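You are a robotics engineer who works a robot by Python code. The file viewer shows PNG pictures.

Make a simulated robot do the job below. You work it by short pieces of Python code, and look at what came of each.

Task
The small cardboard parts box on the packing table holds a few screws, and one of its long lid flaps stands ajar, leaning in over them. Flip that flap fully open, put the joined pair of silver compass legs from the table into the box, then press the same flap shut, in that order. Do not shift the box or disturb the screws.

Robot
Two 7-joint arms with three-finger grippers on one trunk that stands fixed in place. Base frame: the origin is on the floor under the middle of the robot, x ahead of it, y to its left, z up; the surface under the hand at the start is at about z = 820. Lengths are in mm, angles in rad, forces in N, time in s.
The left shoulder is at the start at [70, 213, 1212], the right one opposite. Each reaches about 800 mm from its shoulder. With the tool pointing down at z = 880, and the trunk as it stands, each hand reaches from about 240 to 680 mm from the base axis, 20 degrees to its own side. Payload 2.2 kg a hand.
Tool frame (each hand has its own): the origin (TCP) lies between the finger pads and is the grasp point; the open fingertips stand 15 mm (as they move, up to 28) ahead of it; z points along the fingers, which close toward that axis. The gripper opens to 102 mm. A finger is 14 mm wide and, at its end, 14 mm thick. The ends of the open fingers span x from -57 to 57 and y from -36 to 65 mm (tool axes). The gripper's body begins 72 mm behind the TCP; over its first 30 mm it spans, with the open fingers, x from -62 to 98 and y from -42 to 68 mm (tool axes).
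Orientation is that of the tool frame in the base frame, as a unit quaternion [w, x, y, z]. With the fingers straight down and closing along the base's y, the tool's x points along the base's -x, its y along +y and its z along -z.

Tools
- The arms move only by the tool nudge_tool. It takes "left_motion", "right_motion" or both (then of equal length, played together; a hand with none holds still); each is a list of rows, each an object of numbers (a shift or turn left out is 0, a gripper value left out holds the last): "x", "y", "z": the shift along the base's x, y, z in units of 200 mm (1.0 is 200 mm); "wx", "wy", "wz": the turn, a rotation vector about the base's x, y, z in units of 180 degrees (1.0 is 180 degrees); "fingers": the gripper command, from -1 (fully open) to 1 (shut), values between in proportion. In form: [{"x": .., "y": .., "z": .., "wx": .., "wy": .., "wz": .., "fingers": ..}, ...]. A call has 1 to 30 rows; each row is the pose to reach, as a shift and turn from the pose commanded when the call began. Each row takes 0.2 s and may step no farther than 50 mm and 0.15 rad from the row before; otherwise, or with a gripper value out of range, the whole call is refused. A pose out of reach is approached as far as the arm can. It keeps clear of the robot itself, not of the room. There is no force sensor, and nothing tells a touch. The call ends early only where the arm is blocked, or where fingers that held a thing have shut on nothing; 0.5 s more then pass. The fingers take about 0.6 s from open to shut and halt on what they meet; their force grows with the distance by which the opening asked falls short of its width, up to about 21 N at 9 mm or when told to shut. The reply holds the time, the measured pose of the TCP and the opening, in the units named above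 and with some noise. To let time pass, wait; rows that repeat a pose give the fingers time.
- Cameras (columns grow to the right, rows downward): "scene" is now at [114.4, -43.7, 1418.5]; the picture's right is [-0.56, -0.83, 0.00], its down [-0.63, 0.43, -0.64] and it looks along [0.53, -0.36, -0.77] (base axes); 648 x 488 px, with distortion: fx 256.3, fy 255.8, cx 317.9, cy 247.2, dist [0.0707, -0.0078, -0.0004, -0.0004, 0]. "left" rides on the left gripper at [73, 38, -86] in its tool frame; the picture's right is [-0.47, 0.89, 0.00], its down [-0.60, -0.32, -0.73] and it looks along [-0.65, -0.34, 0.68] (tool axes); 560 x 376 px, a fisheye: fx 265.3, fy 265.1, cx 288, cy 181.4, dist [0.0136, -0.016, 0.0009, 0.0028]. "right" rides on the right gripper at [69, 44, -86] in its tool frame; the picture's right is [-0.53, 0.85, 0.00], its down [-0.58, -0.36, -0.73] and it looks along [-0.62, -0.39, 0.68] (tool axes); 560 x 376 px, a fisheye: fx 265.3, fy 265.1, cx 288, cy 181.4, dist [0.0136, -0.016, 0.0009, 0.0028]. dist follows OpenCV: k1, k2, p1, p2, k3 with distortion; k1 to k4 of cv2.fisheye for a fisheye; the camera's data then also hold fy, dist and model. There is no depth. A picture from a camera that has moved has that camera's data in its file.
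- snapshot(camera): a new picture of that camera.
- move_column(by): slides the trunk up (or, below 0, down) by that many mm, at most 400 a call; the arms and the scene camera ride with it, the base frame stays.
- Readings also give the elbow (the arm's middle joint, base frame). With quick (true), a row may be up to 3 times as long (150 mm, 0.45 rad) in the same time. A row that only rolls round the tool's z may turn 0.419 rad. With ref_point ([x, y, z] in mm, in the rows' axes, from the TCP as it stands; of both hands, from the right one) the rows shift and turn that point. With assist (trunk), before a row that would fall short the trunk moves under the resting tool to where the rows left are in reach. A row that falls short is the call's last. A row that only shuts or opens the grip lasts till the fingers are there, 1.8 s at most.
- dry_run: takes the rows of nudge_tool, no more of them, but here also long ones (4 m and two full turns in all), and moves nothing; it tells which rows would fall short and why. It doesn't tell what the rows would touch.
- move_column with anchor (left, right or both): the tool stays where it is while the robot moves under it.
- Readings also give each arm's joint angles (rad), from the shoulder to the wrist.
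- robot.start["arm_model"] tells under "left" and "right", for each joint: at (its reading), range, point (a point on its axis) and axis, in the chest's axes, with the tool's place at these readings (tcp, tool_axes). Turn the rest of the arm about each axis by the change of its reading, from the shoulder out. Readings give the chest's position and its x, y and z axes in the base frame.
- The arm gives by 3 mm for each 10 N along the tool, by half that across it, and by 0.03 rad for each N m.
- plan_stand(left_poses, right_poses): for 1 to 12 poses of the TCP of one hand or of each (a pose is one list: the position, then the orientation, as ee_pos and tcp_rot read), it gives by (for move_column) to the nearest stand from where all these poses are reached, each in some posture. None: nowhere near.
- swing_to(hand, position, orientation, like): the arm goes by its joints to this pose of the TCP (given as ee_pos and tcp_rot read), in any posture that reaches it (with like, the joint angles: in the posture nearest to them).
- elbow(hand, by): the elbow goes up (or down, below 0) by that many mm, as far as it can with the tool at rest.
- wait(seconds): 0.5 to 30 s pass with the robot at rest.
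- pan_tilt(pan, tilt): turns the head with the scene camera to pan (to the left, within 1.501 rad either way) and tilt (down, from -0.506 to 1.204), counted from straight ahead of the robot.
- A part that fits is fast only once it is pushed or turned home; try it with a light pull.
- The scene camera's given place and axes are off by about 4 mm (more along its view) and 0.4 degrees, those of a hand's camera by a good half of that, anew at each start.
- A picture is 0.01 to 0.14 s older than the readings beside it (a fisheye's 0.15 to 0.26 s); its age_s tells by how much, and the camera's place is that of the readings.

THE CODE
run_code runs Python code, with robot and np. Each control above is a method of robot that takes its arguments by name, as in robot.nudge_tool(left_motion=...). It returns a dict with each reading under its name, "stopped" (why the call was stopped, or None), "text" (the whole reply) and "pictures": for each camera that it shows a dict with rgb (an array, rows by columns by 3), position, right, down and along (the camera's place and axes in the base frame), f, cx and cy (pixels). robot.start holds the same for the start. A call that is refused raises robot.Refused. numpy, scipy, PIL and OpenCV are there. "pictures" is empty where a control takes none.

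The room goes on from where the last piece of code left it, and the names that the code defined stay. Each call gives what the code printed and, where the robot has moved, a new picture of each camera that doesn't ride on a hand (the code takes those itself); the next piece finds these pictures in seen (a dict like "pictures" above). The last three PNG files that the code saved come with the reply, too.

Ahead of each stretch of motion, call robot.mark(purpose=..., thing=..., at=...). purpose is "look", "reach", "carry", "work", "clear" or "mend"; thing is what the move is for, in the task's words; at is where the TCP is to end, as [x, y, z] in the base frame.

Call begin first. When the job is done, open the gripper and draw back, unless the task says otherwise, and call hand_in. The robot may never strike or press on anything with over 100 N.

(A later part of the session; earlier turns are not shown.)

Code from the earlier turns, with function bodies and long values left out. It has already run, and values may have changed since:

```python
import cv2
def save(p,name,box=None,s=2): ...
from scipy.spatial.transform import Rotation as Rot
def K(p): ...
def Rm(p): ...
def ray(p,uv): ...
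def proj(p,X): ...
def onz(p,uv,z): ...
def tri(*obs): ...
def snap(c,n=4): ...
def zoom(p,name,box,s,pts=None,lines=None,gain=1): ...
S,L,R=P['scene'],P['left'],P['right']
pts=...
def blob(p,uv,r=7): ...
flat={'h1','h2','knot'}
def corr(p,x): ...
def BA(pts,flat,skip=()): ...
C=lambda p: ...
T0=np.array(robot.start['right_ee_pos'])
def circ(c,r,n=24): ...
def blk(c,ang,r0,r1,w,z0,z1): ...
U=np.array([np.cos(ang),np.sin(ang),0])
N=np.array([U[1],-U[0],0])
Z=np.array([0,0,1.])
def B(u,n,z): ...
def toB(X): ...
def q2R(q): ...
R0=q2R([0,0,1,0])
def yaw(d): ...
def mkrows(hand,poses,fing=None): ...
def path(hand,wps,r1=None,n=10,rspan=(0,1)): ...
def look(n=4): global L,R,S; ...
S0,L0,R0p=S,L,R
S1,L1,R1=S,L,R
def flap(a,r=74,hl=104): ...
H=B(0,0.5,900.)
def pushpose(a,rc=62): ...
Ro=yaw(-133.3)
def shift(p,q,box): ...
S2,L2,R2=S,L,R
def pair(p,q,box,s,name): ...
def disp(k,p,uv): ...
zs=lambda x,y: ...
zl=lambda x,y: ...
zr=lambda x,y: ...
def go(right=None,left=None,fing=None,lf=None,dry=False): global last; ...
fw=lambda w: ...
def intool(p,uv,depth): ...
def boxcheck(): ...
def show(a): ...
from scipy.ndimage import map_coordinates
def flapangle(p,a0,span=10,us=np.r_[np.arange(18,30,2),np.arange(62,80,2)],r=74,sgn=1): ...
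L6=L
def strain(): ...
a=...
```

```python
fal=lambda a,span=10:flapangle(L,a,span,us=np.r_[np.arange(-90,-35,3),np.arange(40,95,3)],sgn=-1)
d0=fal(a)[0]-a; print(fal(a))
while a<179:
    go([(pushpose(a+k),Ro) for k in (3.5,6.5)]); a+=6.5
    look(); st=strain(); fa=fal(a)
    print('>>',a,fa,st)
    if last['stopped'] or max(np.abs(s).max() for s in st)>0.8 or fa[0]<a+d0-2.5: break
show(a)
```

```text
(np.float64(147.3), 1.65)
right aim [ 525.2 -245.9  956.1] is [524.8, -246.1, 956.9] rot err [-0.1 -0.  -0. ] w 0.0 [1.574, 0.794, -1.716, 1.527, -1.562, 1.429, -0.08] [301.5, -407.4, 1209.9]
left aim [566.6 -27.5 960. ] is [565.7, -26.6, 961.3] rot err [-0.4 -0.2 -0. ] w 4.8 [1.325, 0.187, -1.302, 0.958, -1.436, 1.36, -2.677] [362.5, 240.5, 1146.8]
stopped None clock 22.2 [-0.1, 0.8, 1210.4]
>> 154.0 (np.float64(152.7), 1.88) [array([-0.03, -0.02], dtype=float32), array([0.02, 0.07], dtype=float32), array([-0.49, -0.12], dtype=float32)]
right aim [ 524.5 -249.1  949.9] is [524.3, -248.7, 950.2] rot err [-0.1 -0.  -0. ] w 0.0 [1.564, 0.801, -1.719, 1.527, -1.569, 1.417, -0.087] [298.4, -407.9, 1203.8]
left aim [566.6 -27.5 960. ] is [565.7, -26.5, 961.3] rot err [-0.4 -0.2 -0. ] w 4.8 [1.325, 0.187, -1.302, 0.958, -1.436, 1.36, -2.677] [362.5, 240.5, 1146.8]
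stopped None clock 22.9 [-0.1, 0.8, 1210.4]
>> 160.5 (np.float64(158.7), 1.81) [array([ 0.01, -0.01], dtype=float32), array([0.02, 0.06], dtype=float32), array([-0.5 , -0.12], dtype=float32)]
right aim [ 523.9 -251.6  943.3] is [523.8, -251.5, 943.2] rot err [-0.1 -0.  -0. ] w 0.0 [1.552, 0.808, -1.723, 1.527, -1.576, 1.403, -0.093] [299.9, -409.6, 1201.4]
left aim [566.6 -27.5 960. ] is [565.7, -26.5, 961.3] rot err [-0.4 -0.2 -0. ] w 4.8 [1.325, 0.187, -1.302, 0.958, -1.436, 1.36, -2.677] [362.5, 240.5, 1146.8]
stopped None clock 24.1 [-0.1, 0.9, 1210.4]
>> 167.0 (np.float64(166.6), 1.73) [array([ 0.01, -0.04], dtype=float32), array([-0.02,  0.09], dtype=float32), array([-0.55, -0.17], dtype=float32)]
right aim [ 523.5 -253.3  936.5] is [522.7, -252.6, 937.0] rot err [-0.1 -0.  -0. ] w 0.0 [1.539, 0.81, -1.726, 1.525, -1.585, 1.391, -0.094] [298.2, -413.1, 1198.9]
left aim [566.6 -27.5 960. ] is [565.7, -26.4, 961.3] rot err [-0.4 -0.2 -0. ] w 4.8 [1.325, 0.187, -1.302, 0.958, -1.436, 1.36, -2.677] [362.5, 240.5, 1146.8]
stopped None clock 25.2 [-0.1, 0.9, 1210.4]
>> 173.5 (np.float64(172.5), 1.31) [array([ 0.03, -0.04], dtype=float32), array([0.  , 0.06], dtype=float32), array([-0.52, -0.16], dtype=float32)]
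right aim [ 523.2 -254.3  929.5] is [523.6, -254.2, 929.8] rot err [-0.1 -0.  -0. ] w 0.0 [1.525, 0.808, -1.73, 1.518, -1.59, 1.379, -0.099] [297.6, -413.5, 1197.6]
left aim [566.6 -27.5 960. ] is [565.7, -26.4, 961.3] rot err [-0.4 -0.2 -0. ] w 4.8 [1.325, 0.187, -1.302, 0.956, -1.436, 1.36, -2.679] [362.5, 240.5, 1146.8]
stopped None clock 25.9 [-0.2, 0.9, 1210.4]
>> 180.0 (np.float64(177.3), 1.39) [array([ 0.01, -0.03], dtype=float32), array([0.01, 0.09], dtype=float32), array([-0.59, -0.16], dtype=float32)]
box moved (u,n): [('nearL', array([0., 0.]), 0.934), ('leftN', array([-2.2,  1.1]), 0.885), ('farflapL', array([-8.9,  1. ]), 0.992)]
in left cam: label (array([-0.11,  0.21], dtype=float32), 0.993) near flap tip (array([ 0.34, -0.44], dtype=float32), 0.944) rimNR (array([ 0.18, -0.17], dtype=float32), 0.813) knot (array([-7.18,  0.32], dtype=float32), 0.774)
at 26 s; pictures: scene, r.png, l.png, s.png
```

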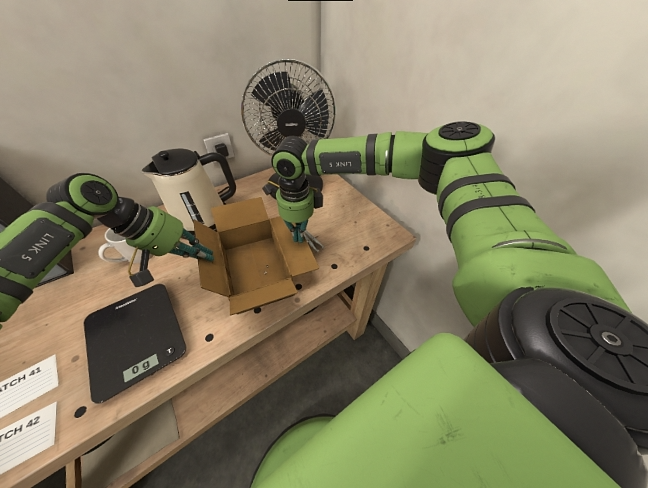

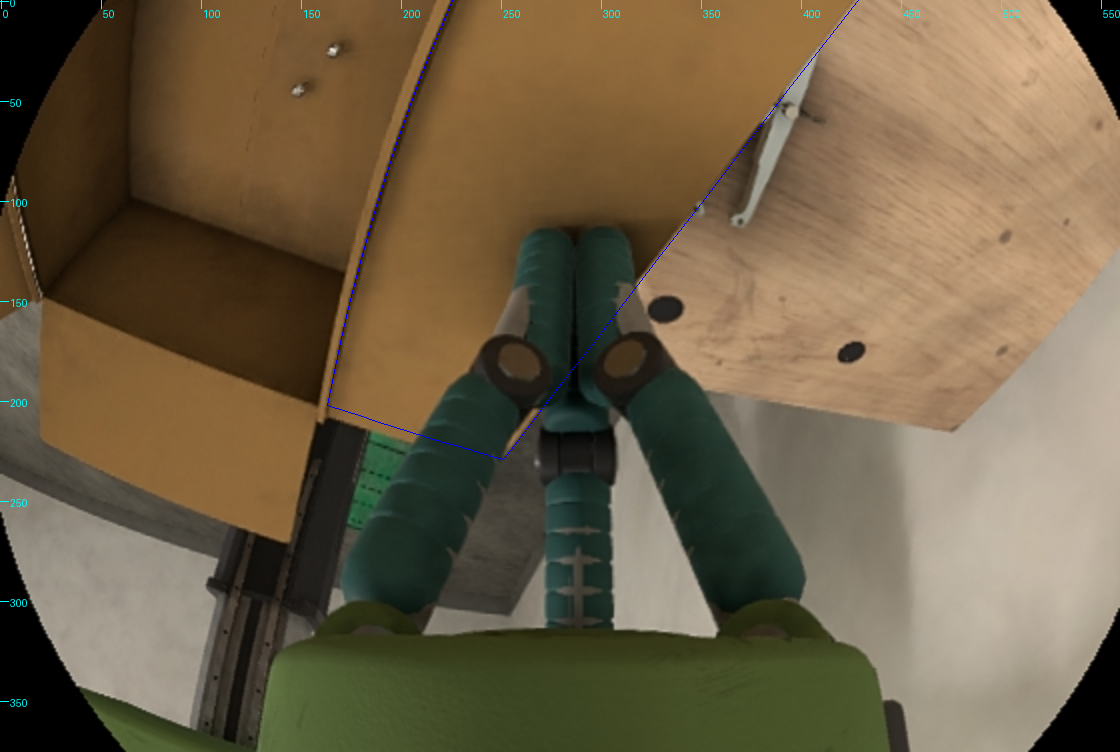

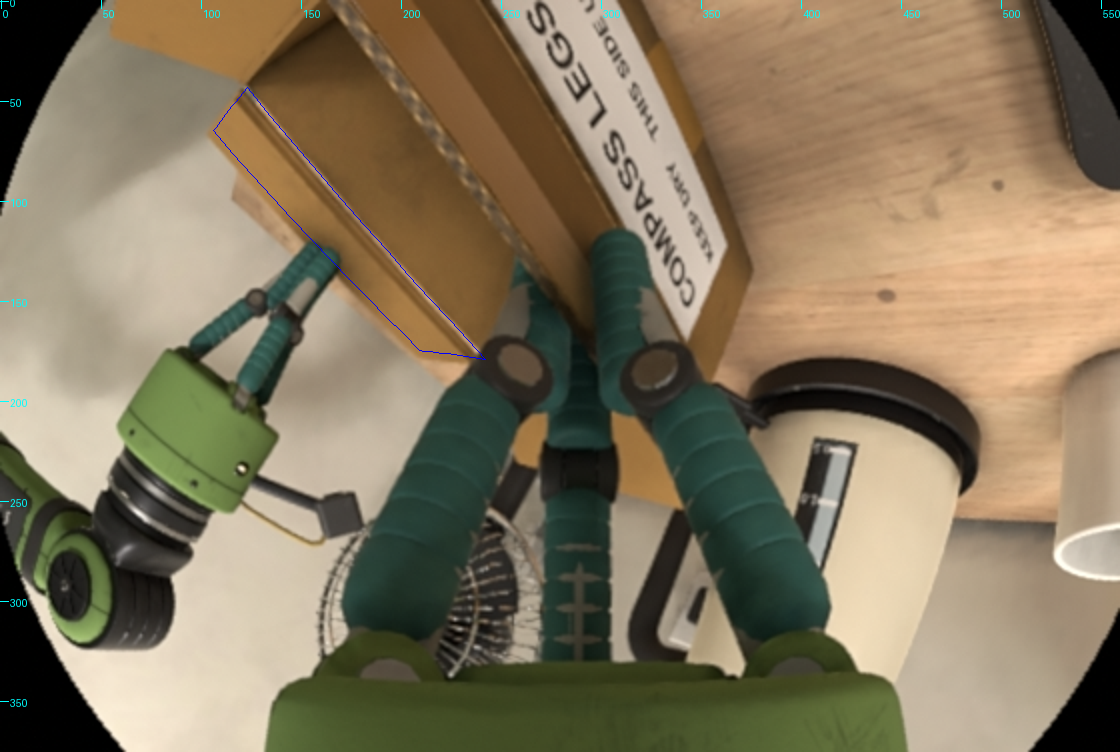

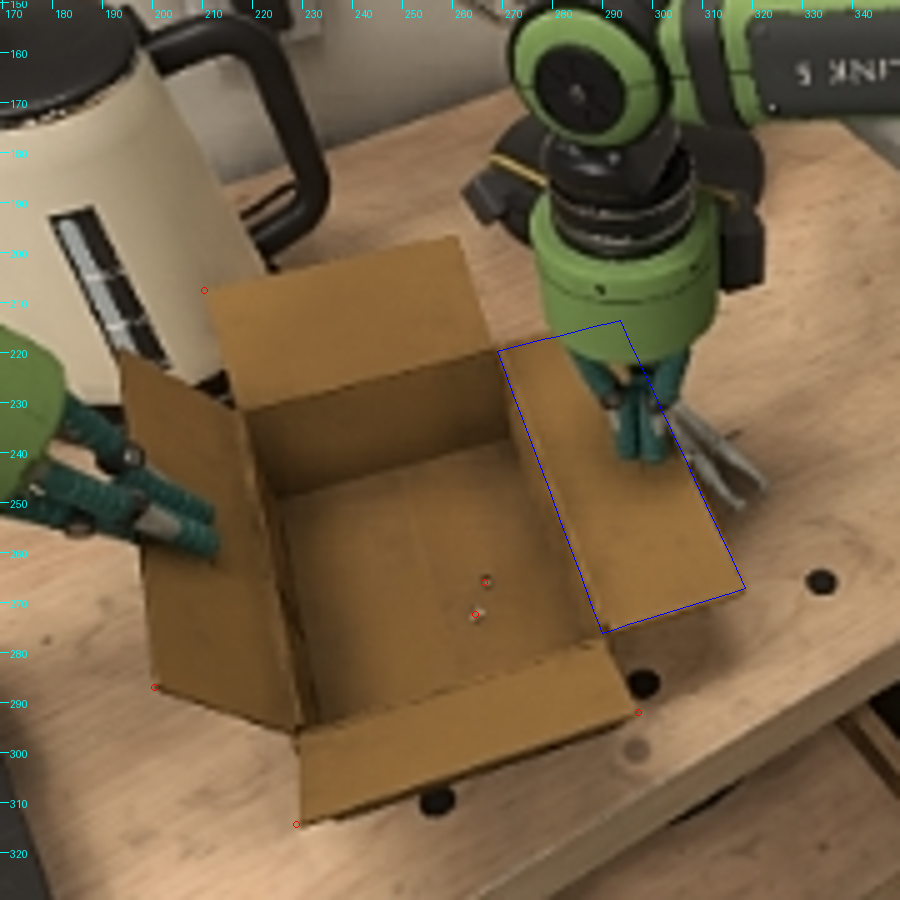

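```python
L6=L
def push2(a,rc):
    r=np.radians(a); return B(0,-rc*np.cos(r)-5.5*np.sin(r)+11,900+rc*np.sin(r)-5.5*np.cos(r)-4+28)
fal=lambda a,span=10:flapangle(L,a,span,us=np.arange(-100,-72,2),sgn=-1)
print(fal(180))
for a,rc in [(185,46),(191,48),(197,50)]:
    go(path('right',[push2(a,rc)],n=2))
    look(); st=strain(); fa=fal(a)
    print('>>',a,fa,st)
    if last['stopped'] or max(np.abs(s).max() for s in st)>0.6: break
show(a)
```

```text
(np.float64(177.4), 2.64)
right aim [ 522.7 -256.6  925.5] is [522.0, -256.2, 924.8] rot err [-0.1 -0.  -0. ] w 0.0 [1.518, 0.813, -1.731, 1.518, -1.597, 1.37, -0.103] [297.2, -412.3, 1194.8]
left aim [566.6 -27.5 960. ] is [565.7, -26.4, 961.4] rot err [-0.4 -0.2 -0. ] w 4.8 [1.325, 0.187, -1.302, 0.958, -1.436, 1.36, -2.677] [362.5, 240.5, 1146.8]
stopped None clock 27.0 [-0.1, 0.9, 1210.4]
>> 185 (np.float64(184.8), 2.32) [array([-0.  , -0.01], dtype=float32), array([-0.  ,  0.03], dtype=float32), array([-0.05, -0.05], dtype=float32)]
right aim [ 522.3 -258.4  920.2] is [521.3, -258.7, 921.6] rot err [-0.1 -0.  -0. ] w 0.0 [1.51, 0.813, -1.735, 1.511, -1.6, 1.361, -0.108] [298.9, -414.4, 1191.6]
left aim [566.6 -27.5 960. ] is [565.7, -26.4, 961.4] rot err [-0.4 -0.2 -0. ] w 4.8 [1.325, 0.187, -1.302, 0.958, -1.436, 1.36, -2.677] [362.5, 240.5, 1146.8]
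stopped None clock 27.8 [-0.1, 0.9, 1210.4]
>> 191 (np.float64(190.6), 2.2) [array([ 0.01, -0.03], dtype=float32), array([-0.03, -0.01], dtype=float32), array([-0.08, -0.03], dtype=float32)]
right aim [ 522.  -259.6  914.6] is [521.5, -261.0, 914.9] rot err [ 0.  0. -0.] w 0.0 [1.497, 0.815, -1.737, 1.51, -1.606, 1.349, -0.112] [296.9, -413.9, 1190.3]
left aim [566.6 -27.5 960. ] is [565.8, -27.0, 961.6] rot err [-0.4 -0.2 -0. ] w 4.8 [1.325, 0.187, -1.302, 0.958, -1.436, 1.36, -2.677] [362.5, 240.5, 1146.8]
stopped None clock 28.6 [-0.1, 0.9, 1210.4]
>> 197 (np.float64(206.4), 2.76) [array([ 0.02, -0.02], dtype=float32), array([-0.,  0.], dtype=float32), array([-0.15, -0.02], dtype=float32)]
box moved (u,n): [('nearL', array([ 0.1, -0.1]), 0.92), ('leftN', array([-2.1,  1. ]), 0.898), ('farflapL', array([-10.5,   0.2]), 0.854)]
in left cam: label (array([-0.12,  0.17], dtype=float32), 0.994) near flap tip (array([ 0.31, -0.48], dtype=float32), 0.935) rimNR (array([ 0.79, -0.69], dtype=float32), 0.736) knot (array([-6.54,  0.27], dtype=float32), 0.587)
at 29 s; pictures: scene, r.png, l.png, s.png
```

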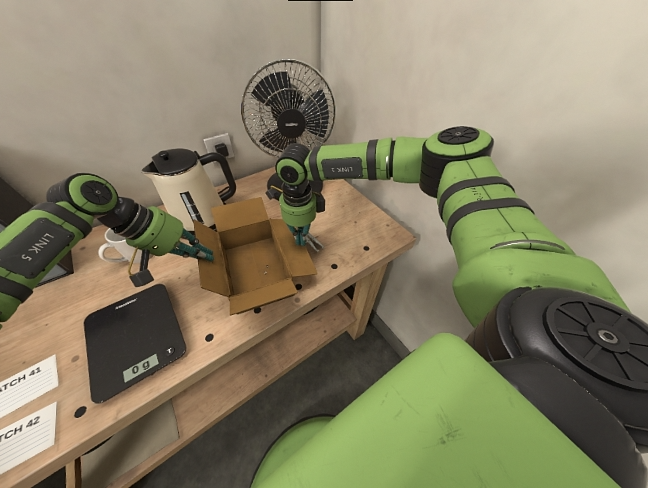

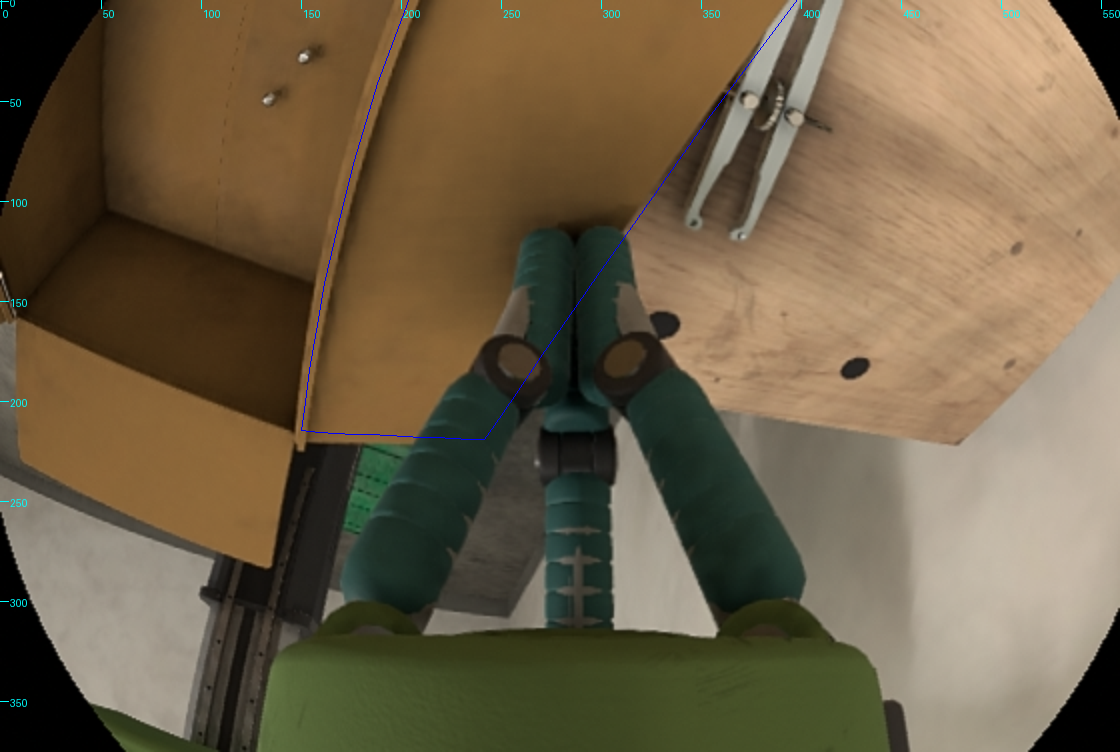

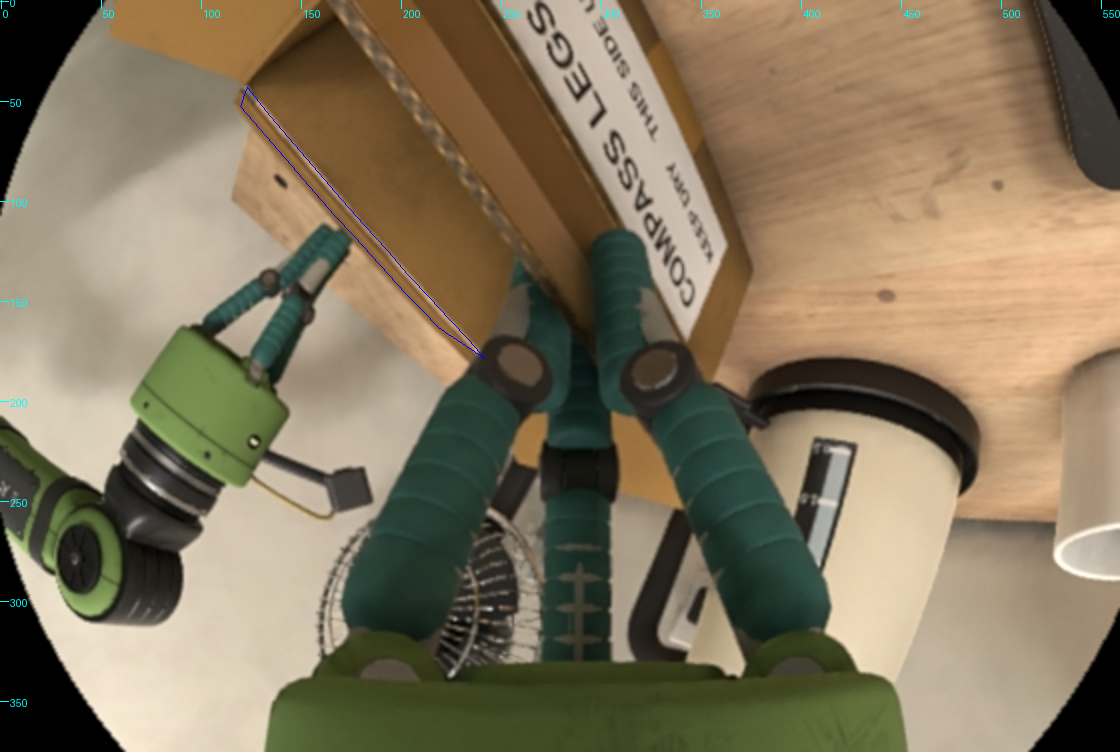

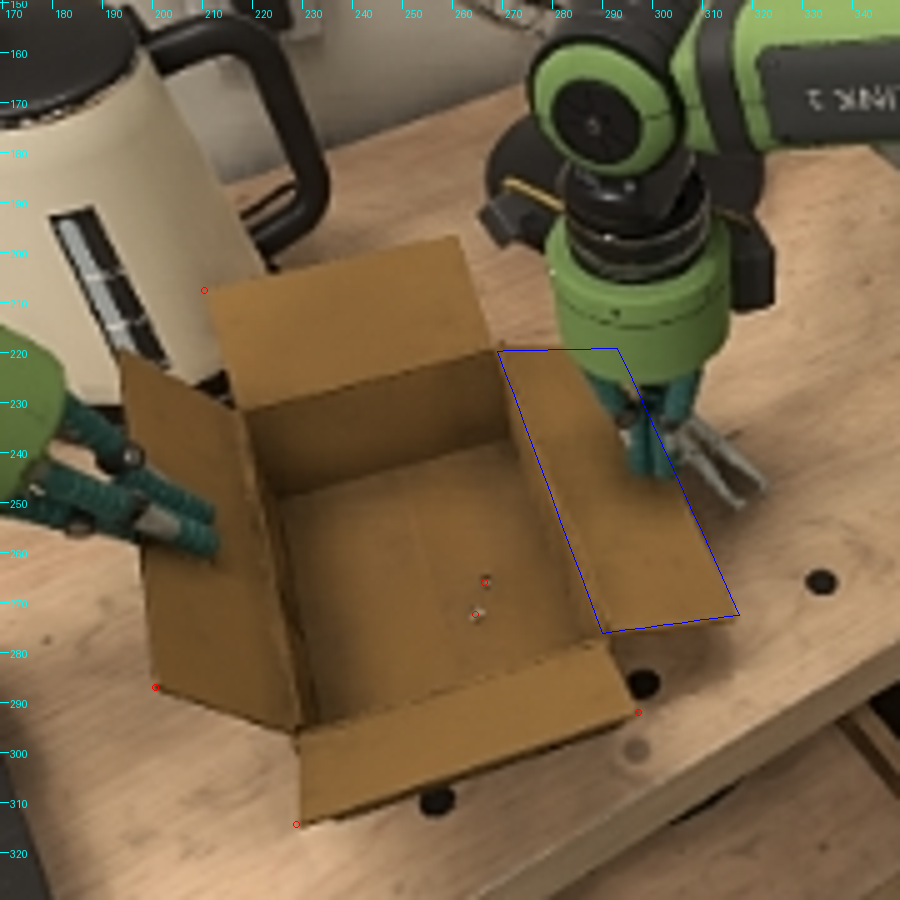

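```python
L6=L; R7=R
def flapangle2(p,a0,span=10):
    q=C(p); f=p['rgb'].astype(np.float32); b=cv2.GaussianBlur(f[:,:,2]/(f[:,:,0]+1)*100,(0,0),.7); As=np.arange(a0-span,a0+span,.1); vals=[]
    for a in np.radians(As):
        uv=proj(q,H+np.outer(np.arange(15,60,2),U)-N*np.cos(a)*74+Z*np.sin(a)*74)
        vals.append(np.median(map_coordinates(b,[uv[:,1],uv[:,0]],order=1,mode='nearest')))
    g=-np.gradient(vals); return round(As[np.argmax(g)],1),round(float(g.max()),2)
print(flapangle2(R,197))
for a,rc in [(203,53),(208,55),(213,57)]:
    go(path('right',[push2(a,rc)],n=2))
    look(); st=strain(); fa=flapangle2(R,a)
    print('>>',a,fa,st)
    if last['stopped'] or max(np.abs(s).max() for s in st)>0.5: break
show(a)
```

```text
(np.float64(188.0), 1.41)
right aim [ 521.6 -261.1  908.4] is [521.6, -258.6, 913.8] rot err [ 0.4 -0.3  0.1] w 0.0 [1.492, 0.817, -1.735, 1.506, -1.607, 1.34, -0.117] [295.9, -413.7, 1187.2]
left aim [566.6 -27.5 960. ] is [565.4, -26.9, 961.7] rot err [-0.4 -0.1  0.1] w 4.8 [1.325, 0.185, -1.304, 0.955, -1.436, 1.36, -2.679] [362.5, 240.5, 1146.8]
stopped None clock 29.3 [-1.5, 0.8, 1212.3]
>> 203 (np.float64(199.2), 1.03) [array([ 0.01, -0.08], dtype=float32), array([-0.01,  0.07], dtype=float32), array([-0.15, -0.06], dtype=float32)]
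right aim [ 521.6 -261.3  903. ] is [521.2, -260.0, 913.0] rot err [ 0.5 -0.6 -0. ] w 0.0 [1.489, 0.819, -1.733, 1.503, -1.609, 1.335, -0.12] [295.9, -413.7, 1187.2]
left aim [566.6 -27.5 960. ] is [564.8, -27.5, 962.5] rot err [-0.4 -0.3  0. ] w 4.8 [1.325, 0.185, -1.304, 0.955, -1.436, 1.358, -2.677] [362.5, 240.5, 1146.8]
stopped None clock 30.0 [-2.9, -0.3, 1211.7]
>> 208 (np.float64(200.1), 0.81) [array([ 0.22, -0.22], dtype=float32), array([0.16, 0.06], dtype=float32), array([ 0.14, -0.25], dtype=float32)]
right aim [ 521.7 -260.9  897.6] is [520.4, -261.7, 912.6] rot err [ 0.8 -0.8 -0. ] w 0.0 [1.485, 0.819, -1.731, 1.499, -1.611, 1.328, -0.126] [294.3, -411.5, 1185.5]
left aim [566.6 -27.5 960. ] is [563.2, -27.0, 965.0] rot err [-0.6 -0.3  0.2] w 4.8 [1.326, 0.185, -1.3, 0.953, -1.435, 1.358, -2.677] [363.4, 240.9, 1145.8]
stopped None clock 30.6 [-3.5, 0.4, 1211.7]
>> 213 (np.float64(222.5), 0.07) [array([ 0.86, -0.68], dtype=float32), array([ 1.04, -0.41], dtype=float32), array([ 0.93, -1.09], dtype=float32)]
box moved (u,n): [('nearL', array([-1.2,  2. ]), 0.97), ('leftN', array([-0.9,  0.7]), 0.986), ('farflapL', array([-7.8,  0.7]), 0.864)]
in left cam: label (array([ 0.73, -0.51], dtype=float32), 0.994) near flap tip (array([ 1.26, -0.55], dtype=float32), 0.961) rimNR (array([ 2.28, -1.52], dtype=float32), 0.641) knot (array([-5.81, -0.65], dtype=float32), 0.994)
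at 31 s; pictures: scene, r.png, l.png, s.png
```

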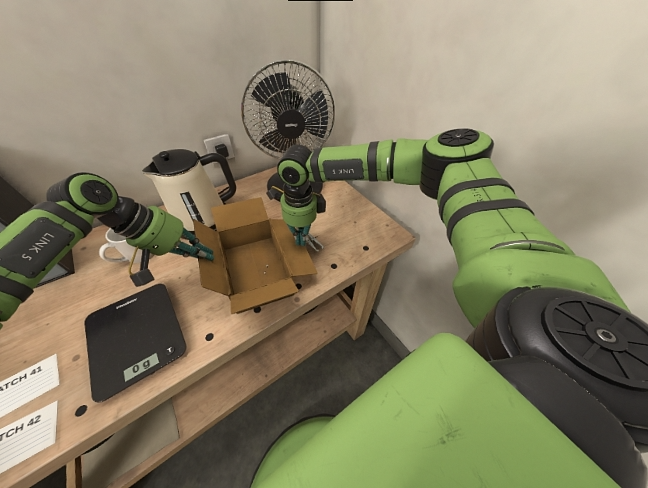

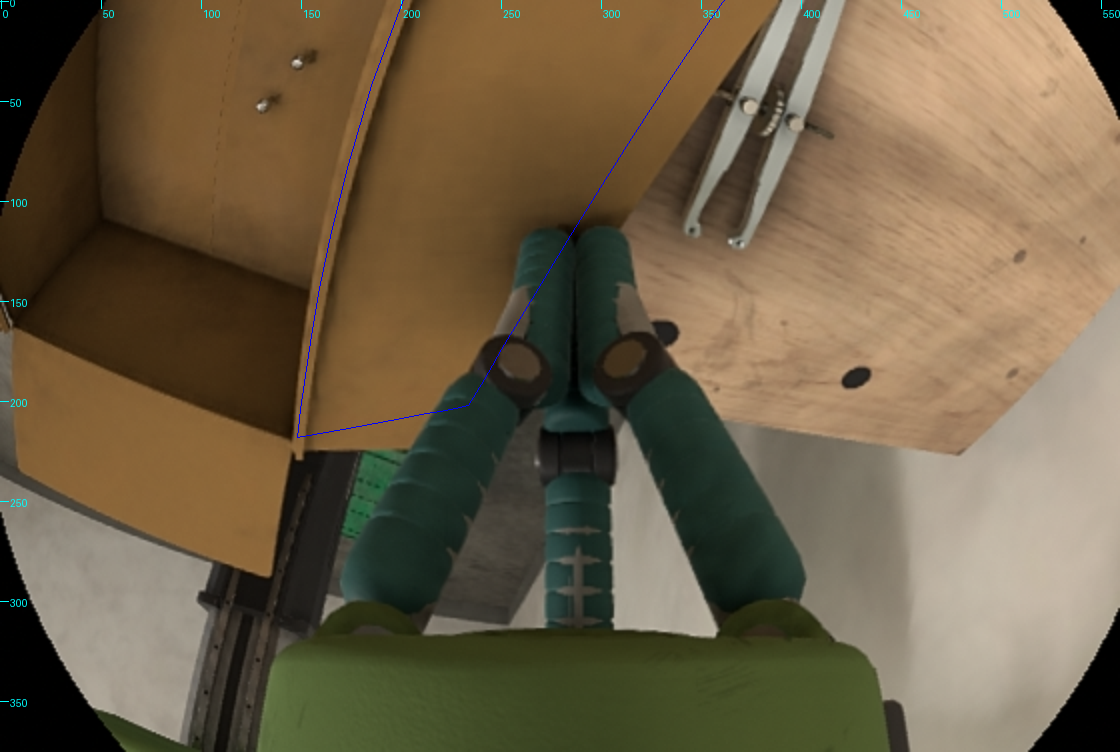

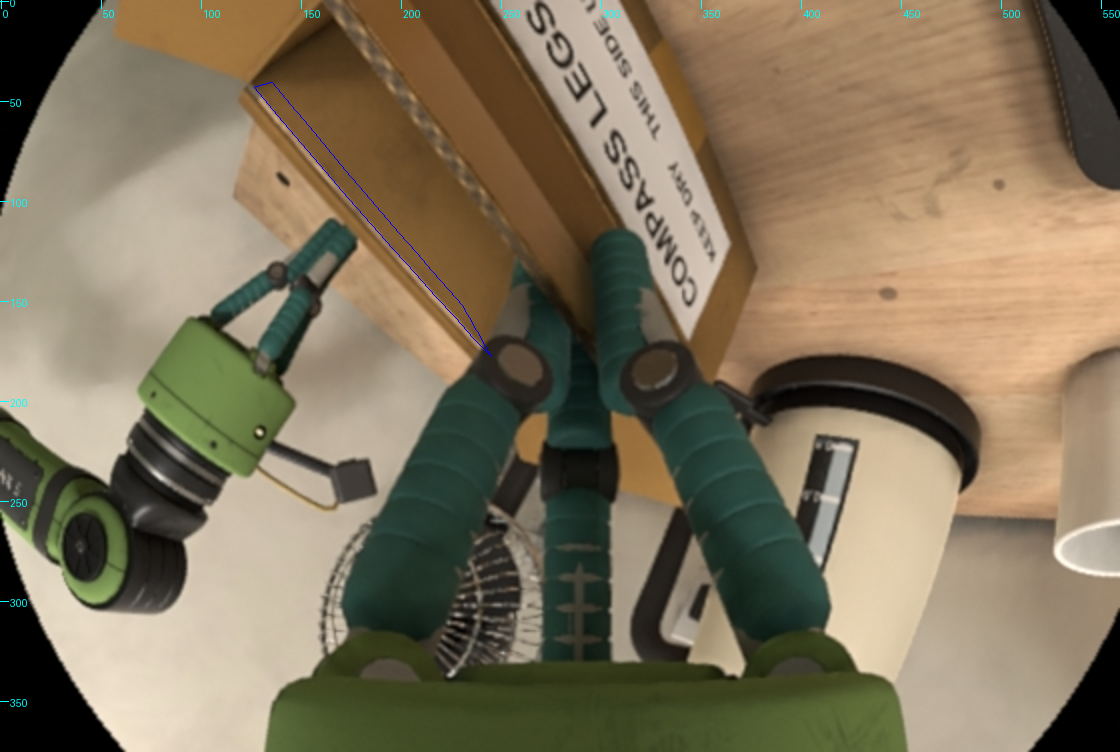

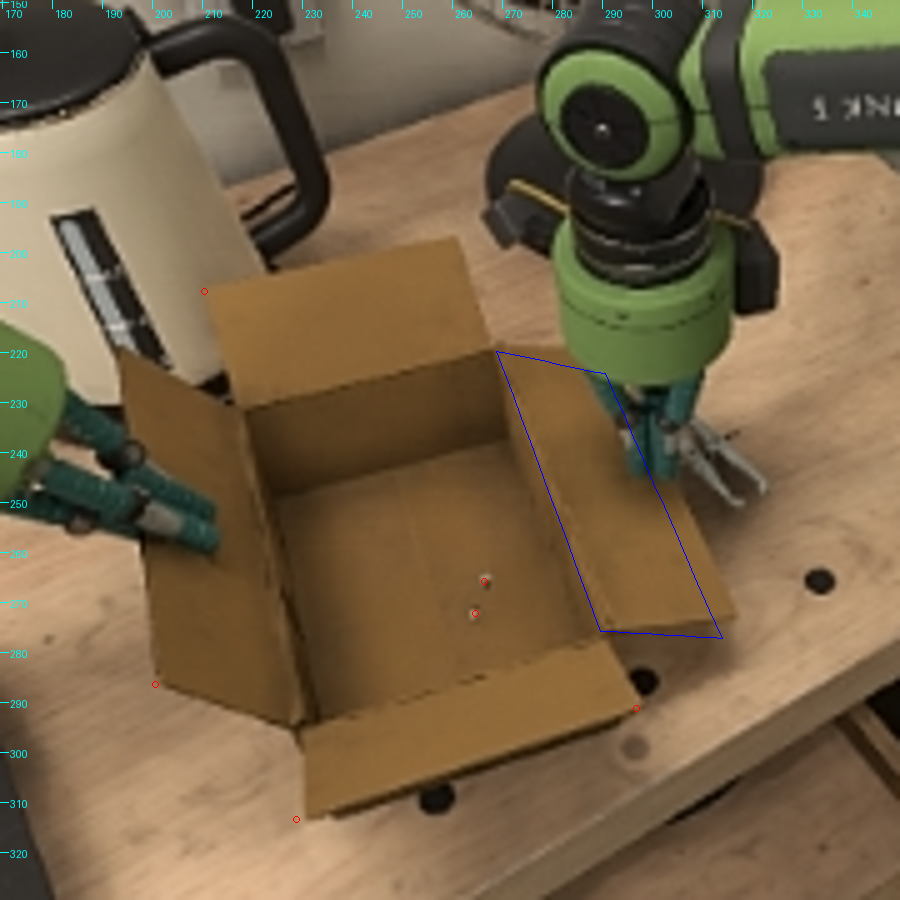

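```python
R8=R
up=B(2,72,945)
robot.mark(purpose='clear',thing='opened lid flap',at=up.tolist())
go(path('right',[B(0,63,920),up],n=5))
show(199); S9,L9,R9=S,L,R
# knuckle geometry from the start picture
def toolray(p,uv,T,Rt):
    o,d=ray(p,uv); return Rt.inv().apply(o-T),Rt.inv().apply(d)
for uv,a,s in [((107.5,155.5),-30,1),((465,145.5),90,-1),((87.5,160),-30,1),((487,150),90,-1)]:
    e=np.array([np.cos(np.radians(a)),np.sin(np.radians(a)),0]); tt=np.array([-e[1],e[0],0])
    o,d=toolray(C(R0p),uv,T0,R0)
    print([(lambda x:(round(x@e,1),round(x[2],1)))(o+d*(s*h-o@tt)/(d@tt)) for h in (6,7,8,9)])
```

```text
right aim [ 521.3 -271.3  945. ] is [520.1, -271.2, 945.3] rot err [ 0.   0.  -0.2] w 0.0 [1.552, 0.852, -1.728, 1.529, -1.576, 1.4, -0.136] [287.7, -421.9, 1204.0]
left aim [566.6 -27.5 960. ] is [565.6, -27.4, 961.3] rot err [-0.2 -0.2  0. ] w 4.8 [1.321, 0.185, -1.306, 0.955, -1.44, 1.356, -2.681] [362.0, 243.2, 1147.4]
stopped None clock 32.1 [-0.8, -0.2, 1214.5]
box moved (u,n): [('nearL', array([ 0.5, -0.3]), 0.948), ('leftN', array([-2. ,  0.2]), 0.968), ('farflapL', array([-9.6, -0.5]), 0.93)]
in left cam: label (array([-0.13,  0.19], dtype=float32), 0.994) near flap tip (array([0.07, 0.16], dtype=float32), 0.977) rimNR (array([ 0.67, -0.09], dtype=float32), 0.716) knot (array([-7.83,  0.08], dtype=float32), 0.718)
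[(np.float64(66.2), np.float64(-32.2)), (np.float64(65.7), np.float64(-33.0)), (np.float64(65.3), np.float64(-33.8)), (np.float64(64.9), np.float64(-34.6))]
[(np.float64(65.9), np.float64(-32.3)), (np.float64(65.5), np.float64(-33.2)), (np.float64(65.2), np.float64(-34.0)), (np.float64(64.8), np.float64(-34.8))]
[(np.float64(71.4), np.float64(-36.6)), (np.float64(70.9), np.float64(-37.3)), (np.float64(70.4), np.float64(-38.1)), (np.float64(69.9), np.float64(-38.8))]
[(np.float64(71.1), np.float64(-37.2)), (np.float64(70.7), np.float64(-37.9)), (np.float64(70.3), np.float64(-38.7)), (np.float64(69.8), np.float64(-39.5))]
at 32 s; pictures: scene, r.png, l.png, s.png
```

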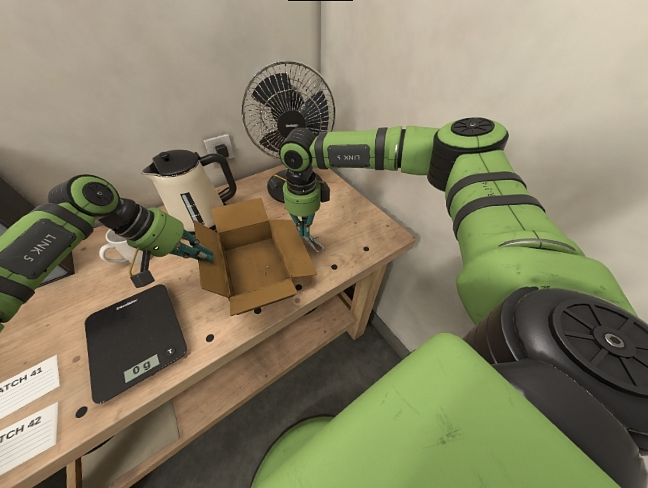

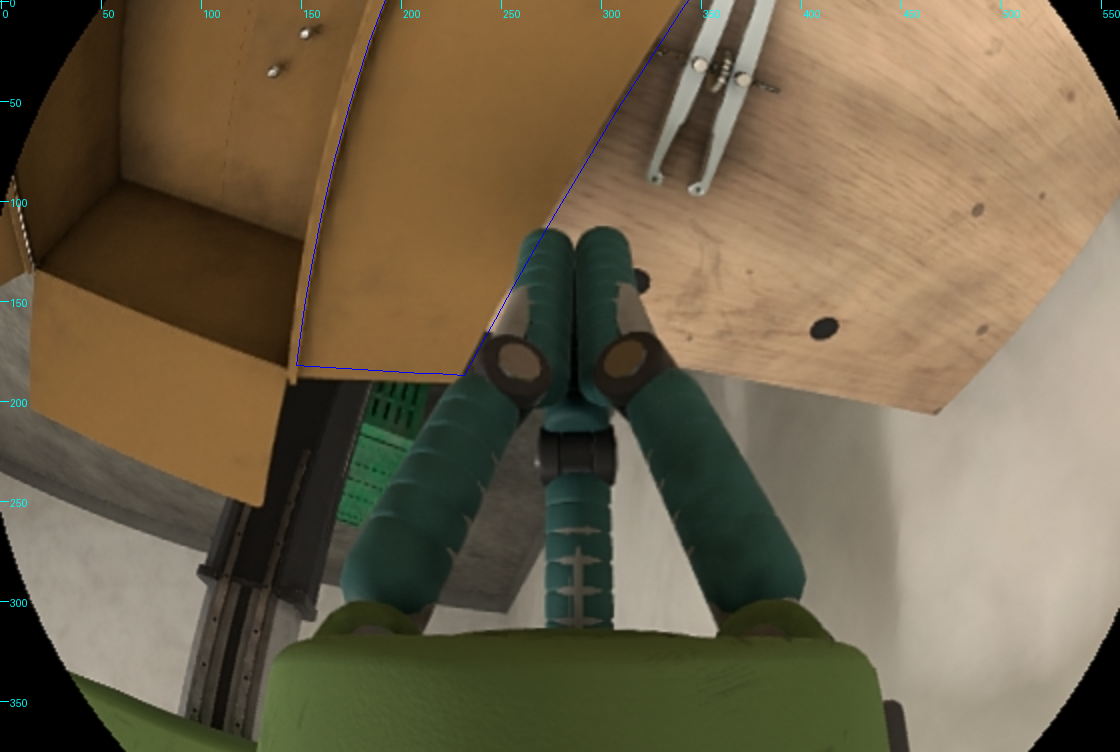

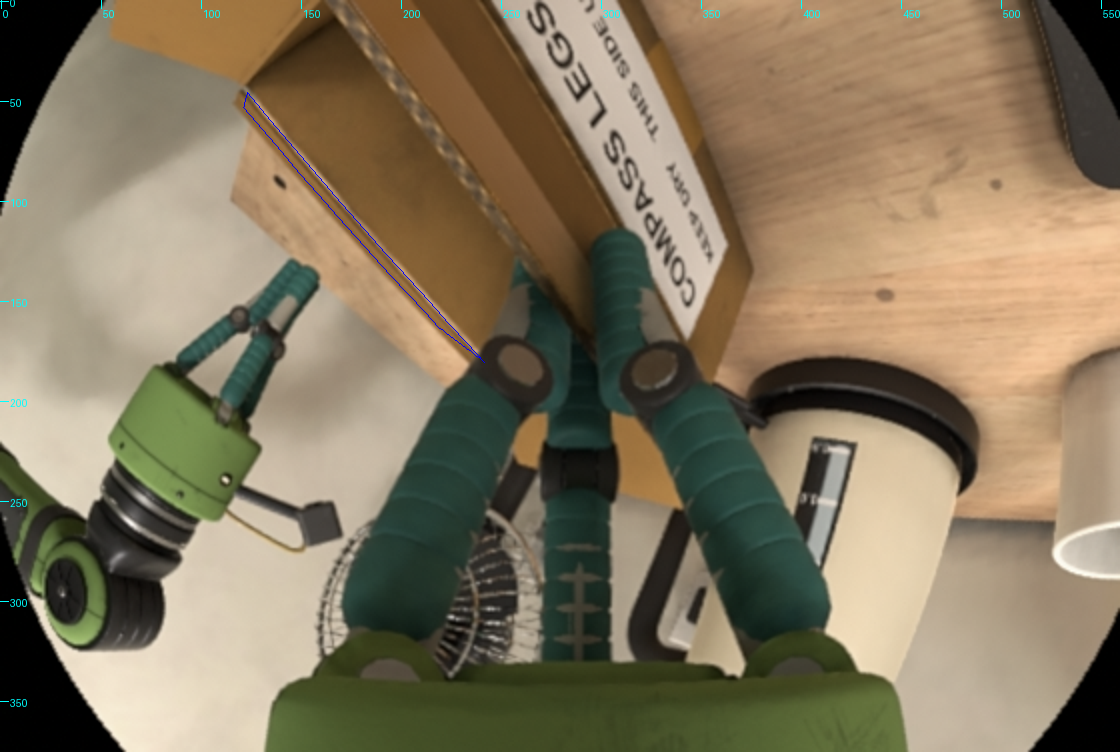

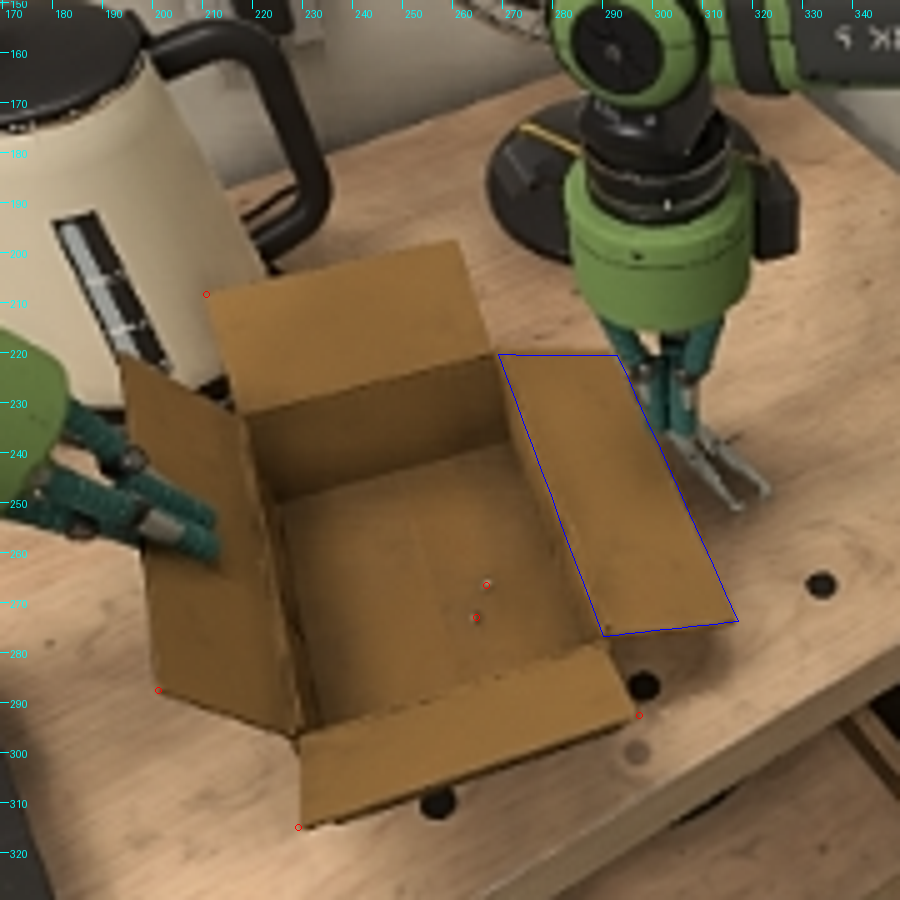

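```python
h=lambda x,y:(x/2-.5,y/2-.5)
pts['pinL']+=[(R7,h(750,100)),(R9,h(699,65)),(R2,h(849,156))]
pts['pinR']=[(R7,h(794,118)),(R9,h(742,79)),(R2,h(873,166)),(R1,(431.7,77))]
pts['compA']+=[(R7,h(693,222)),(R9,h(655,178)),(R2,h(804,231))]
pts['compB']+=[(R7,h(739,235)),(R9,h(698,189)),(R2,h(831,241))]
pts['spR']+=[(R7,h(831,129)),(R9,h(779,89)),(R2,h(893,171))]
pts['h1']+=[(R7,blob(R7,h(855,368),11)),(R9,blob(R9,h(824,328),11)),(R2,blob(R2,h(894,341),9))]
pts['h2']+=[(R2,blob(R2,h(765,306),10))]
pts['k2']=[(R7,blob(R7,h(1017,248),6)),(R9,blob(R9,h(978,210),6)),(R2,blob(R2,h(1013,253),5)),(R0p,blob(R0p,h(541,191),4))]
flat.add('k2')
off2,X2=BA(pts,flat,skip=('corner',))
for k in ['pinL','pinR','compA','compB','spL','spR','compTip','screw1','screw2','rimNR','rimFR']: print(k,X2[k].round(1),toB(X2[k]))
zoom(R7,'r.png',(325,0,435,130),8)
```

```text
cost 30.56173603557417 table 818.0882681621198
scene [-1.5  0.9 -2.5] [-0.24 -0.11 -0.05]
left [-0.6  0.3  3.4] [-0.04  0.06 -0.06]
right [-0.8  1.6  0.7] [-0.03  0.11 -0.12]
pinL [ 561.3 -306.5  832.5] [ 49.1  97.  832.5]
pinR [ 561.3 -324.5  831.6] [ 53.2 114.5 831.6]
compA [ 509.7 -306.3  831.9] [ -1.3 108.7 831.9]
compB [ 509.8 -325.8  831.9] [  3.4 127.7 831.9]
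spL [ 560.9 -288.3  824.9] [ 44.5  79.4 824.9]
spR [ 561.4 -344.5  823.7] [ 57.8 134.  823.7]
compTip [ 648.3 -316.2  821. ] [135.9  86.5 821. ]
screw1 [ 545.4 -158.   828.5] [ -0.6 -43.8 828.5]
screw2 [ 528.2 -143.9  828.4] [-20.6 -53.6 828.4]
rimNR [ 433.1 -178.3  899.5] [-105.2    1.7  899.5]
rimFR [ 642.1 -224.7  899.7] [108.8  -1.1 899.7]
at 32 s; pictures: r.png
```

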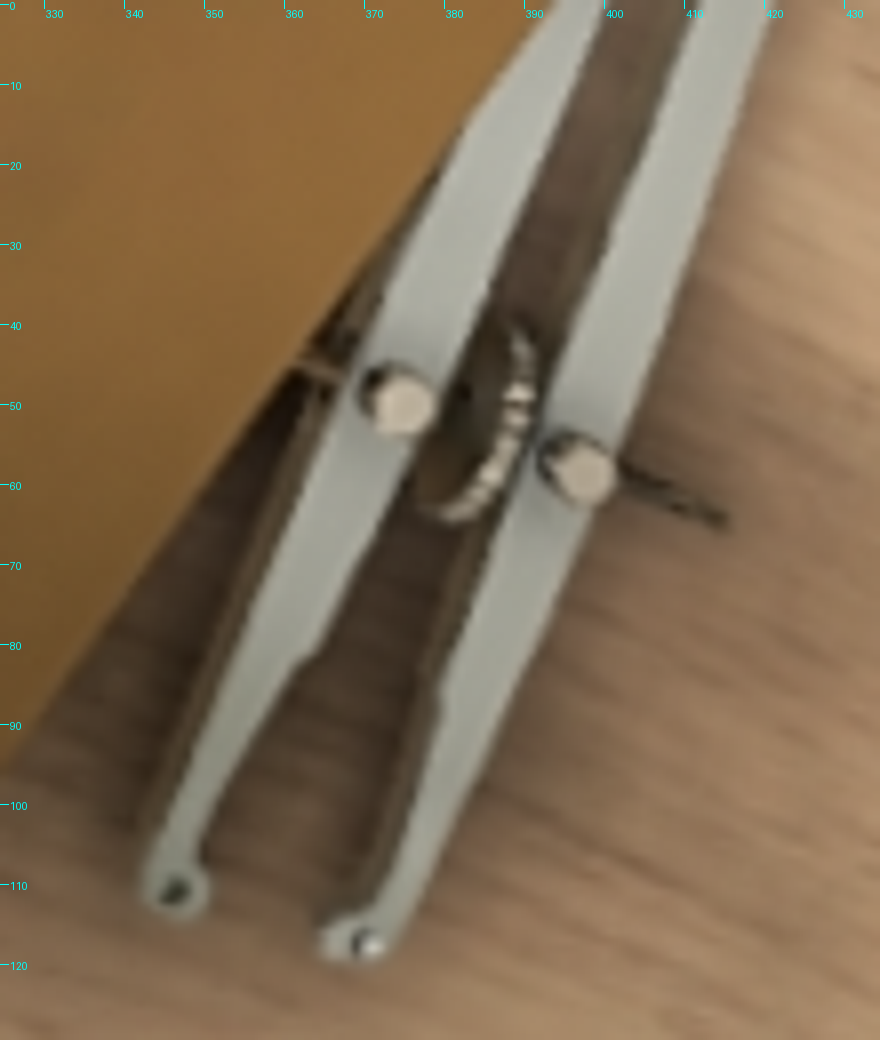

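```python
off=off2
Rg=Rot.from_euler('x',2.5,degrees=True)*yaw(-120.2)
print('tool z',Rg.apply([0,0,1]))
def fingers(T,Rt,w,z=28): 
    r=w/2+7; return np.array([T+Rt.apply([r*np.cos(a),r*np.sin(a),z]) for a in np.radians([90,210,330])])
G=np.array([548.5,-324.8,820.3])-Rg.apply([0,0,28])
print(G,fingers(G,Rg,50),[toB(k) for k in fingers(G,Rg,50+31,-19.5)])
hov=G+[0,-2,30]
robot.mark(purpose='reach',thing='joined pair of silver compass legs',at=G.tolist())
go(path('right',[[541,-316,938],hov+[0,-2,28],hov],Rg,n=9,rspan=(0,.7)),fing=[fw(w) for w in (6,18,32,44,50,50,50,50,50)])
look(); S10,L10,R10=S,L,R
def foot(T,Rt,w):
    return sum([circ(np.r_[f[:2],826],7,12) for f in fingers(T,Rt,w)],[])
ls=flap(199.5)+foot(G,Rg,50)
zoom(C(R),'r.png',(140,0,440,260),4,lines=ls,pts=[X2[k] for k in ['pinL','pinR','compA','compB','spL','spR']])
zoom(C(S),'s.png',(240,170,360,300),7,lines=flap(199.5))
```

```text
tool z [ 0.     0.044 -0.999]
[ 548.5   -326.021  848.273] [[ 576.157 -340.881  819.598]
 [ 520.732 -340.688  819.606]
 [ 548.612 -292.831  821.696]] [array([ 86.7, 133.6, 866.7]), array([  6.6, 152.2, 866.7]), array([ 30.5,  73.6, 869.8])]
right aim [ 548.5 -328.   878.3] is [546.2, -328.9, 877.7] rot err [ 0.1  0.1 -0.2] w 49.2 [1.396, 0.822, -1.71, 1.21, -1.546, 1.265, -0.654] [294.5, -415.1, 1170.8]
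left aim [566.6 -27.5 960. ] is [565.6, -27.5, 961.3] rot err [-0.2 -0.2  0. ] w 4.8 [1.321, 0.185, -1.306, 0.955, -1.44, 1.356, -2.681] [362.0, 243.2, 1147.4]
stopped None clock 34.4 [-0.8, -0.2, 1214.4]
at 34 s; pictures: scene, r.png, s.png
```

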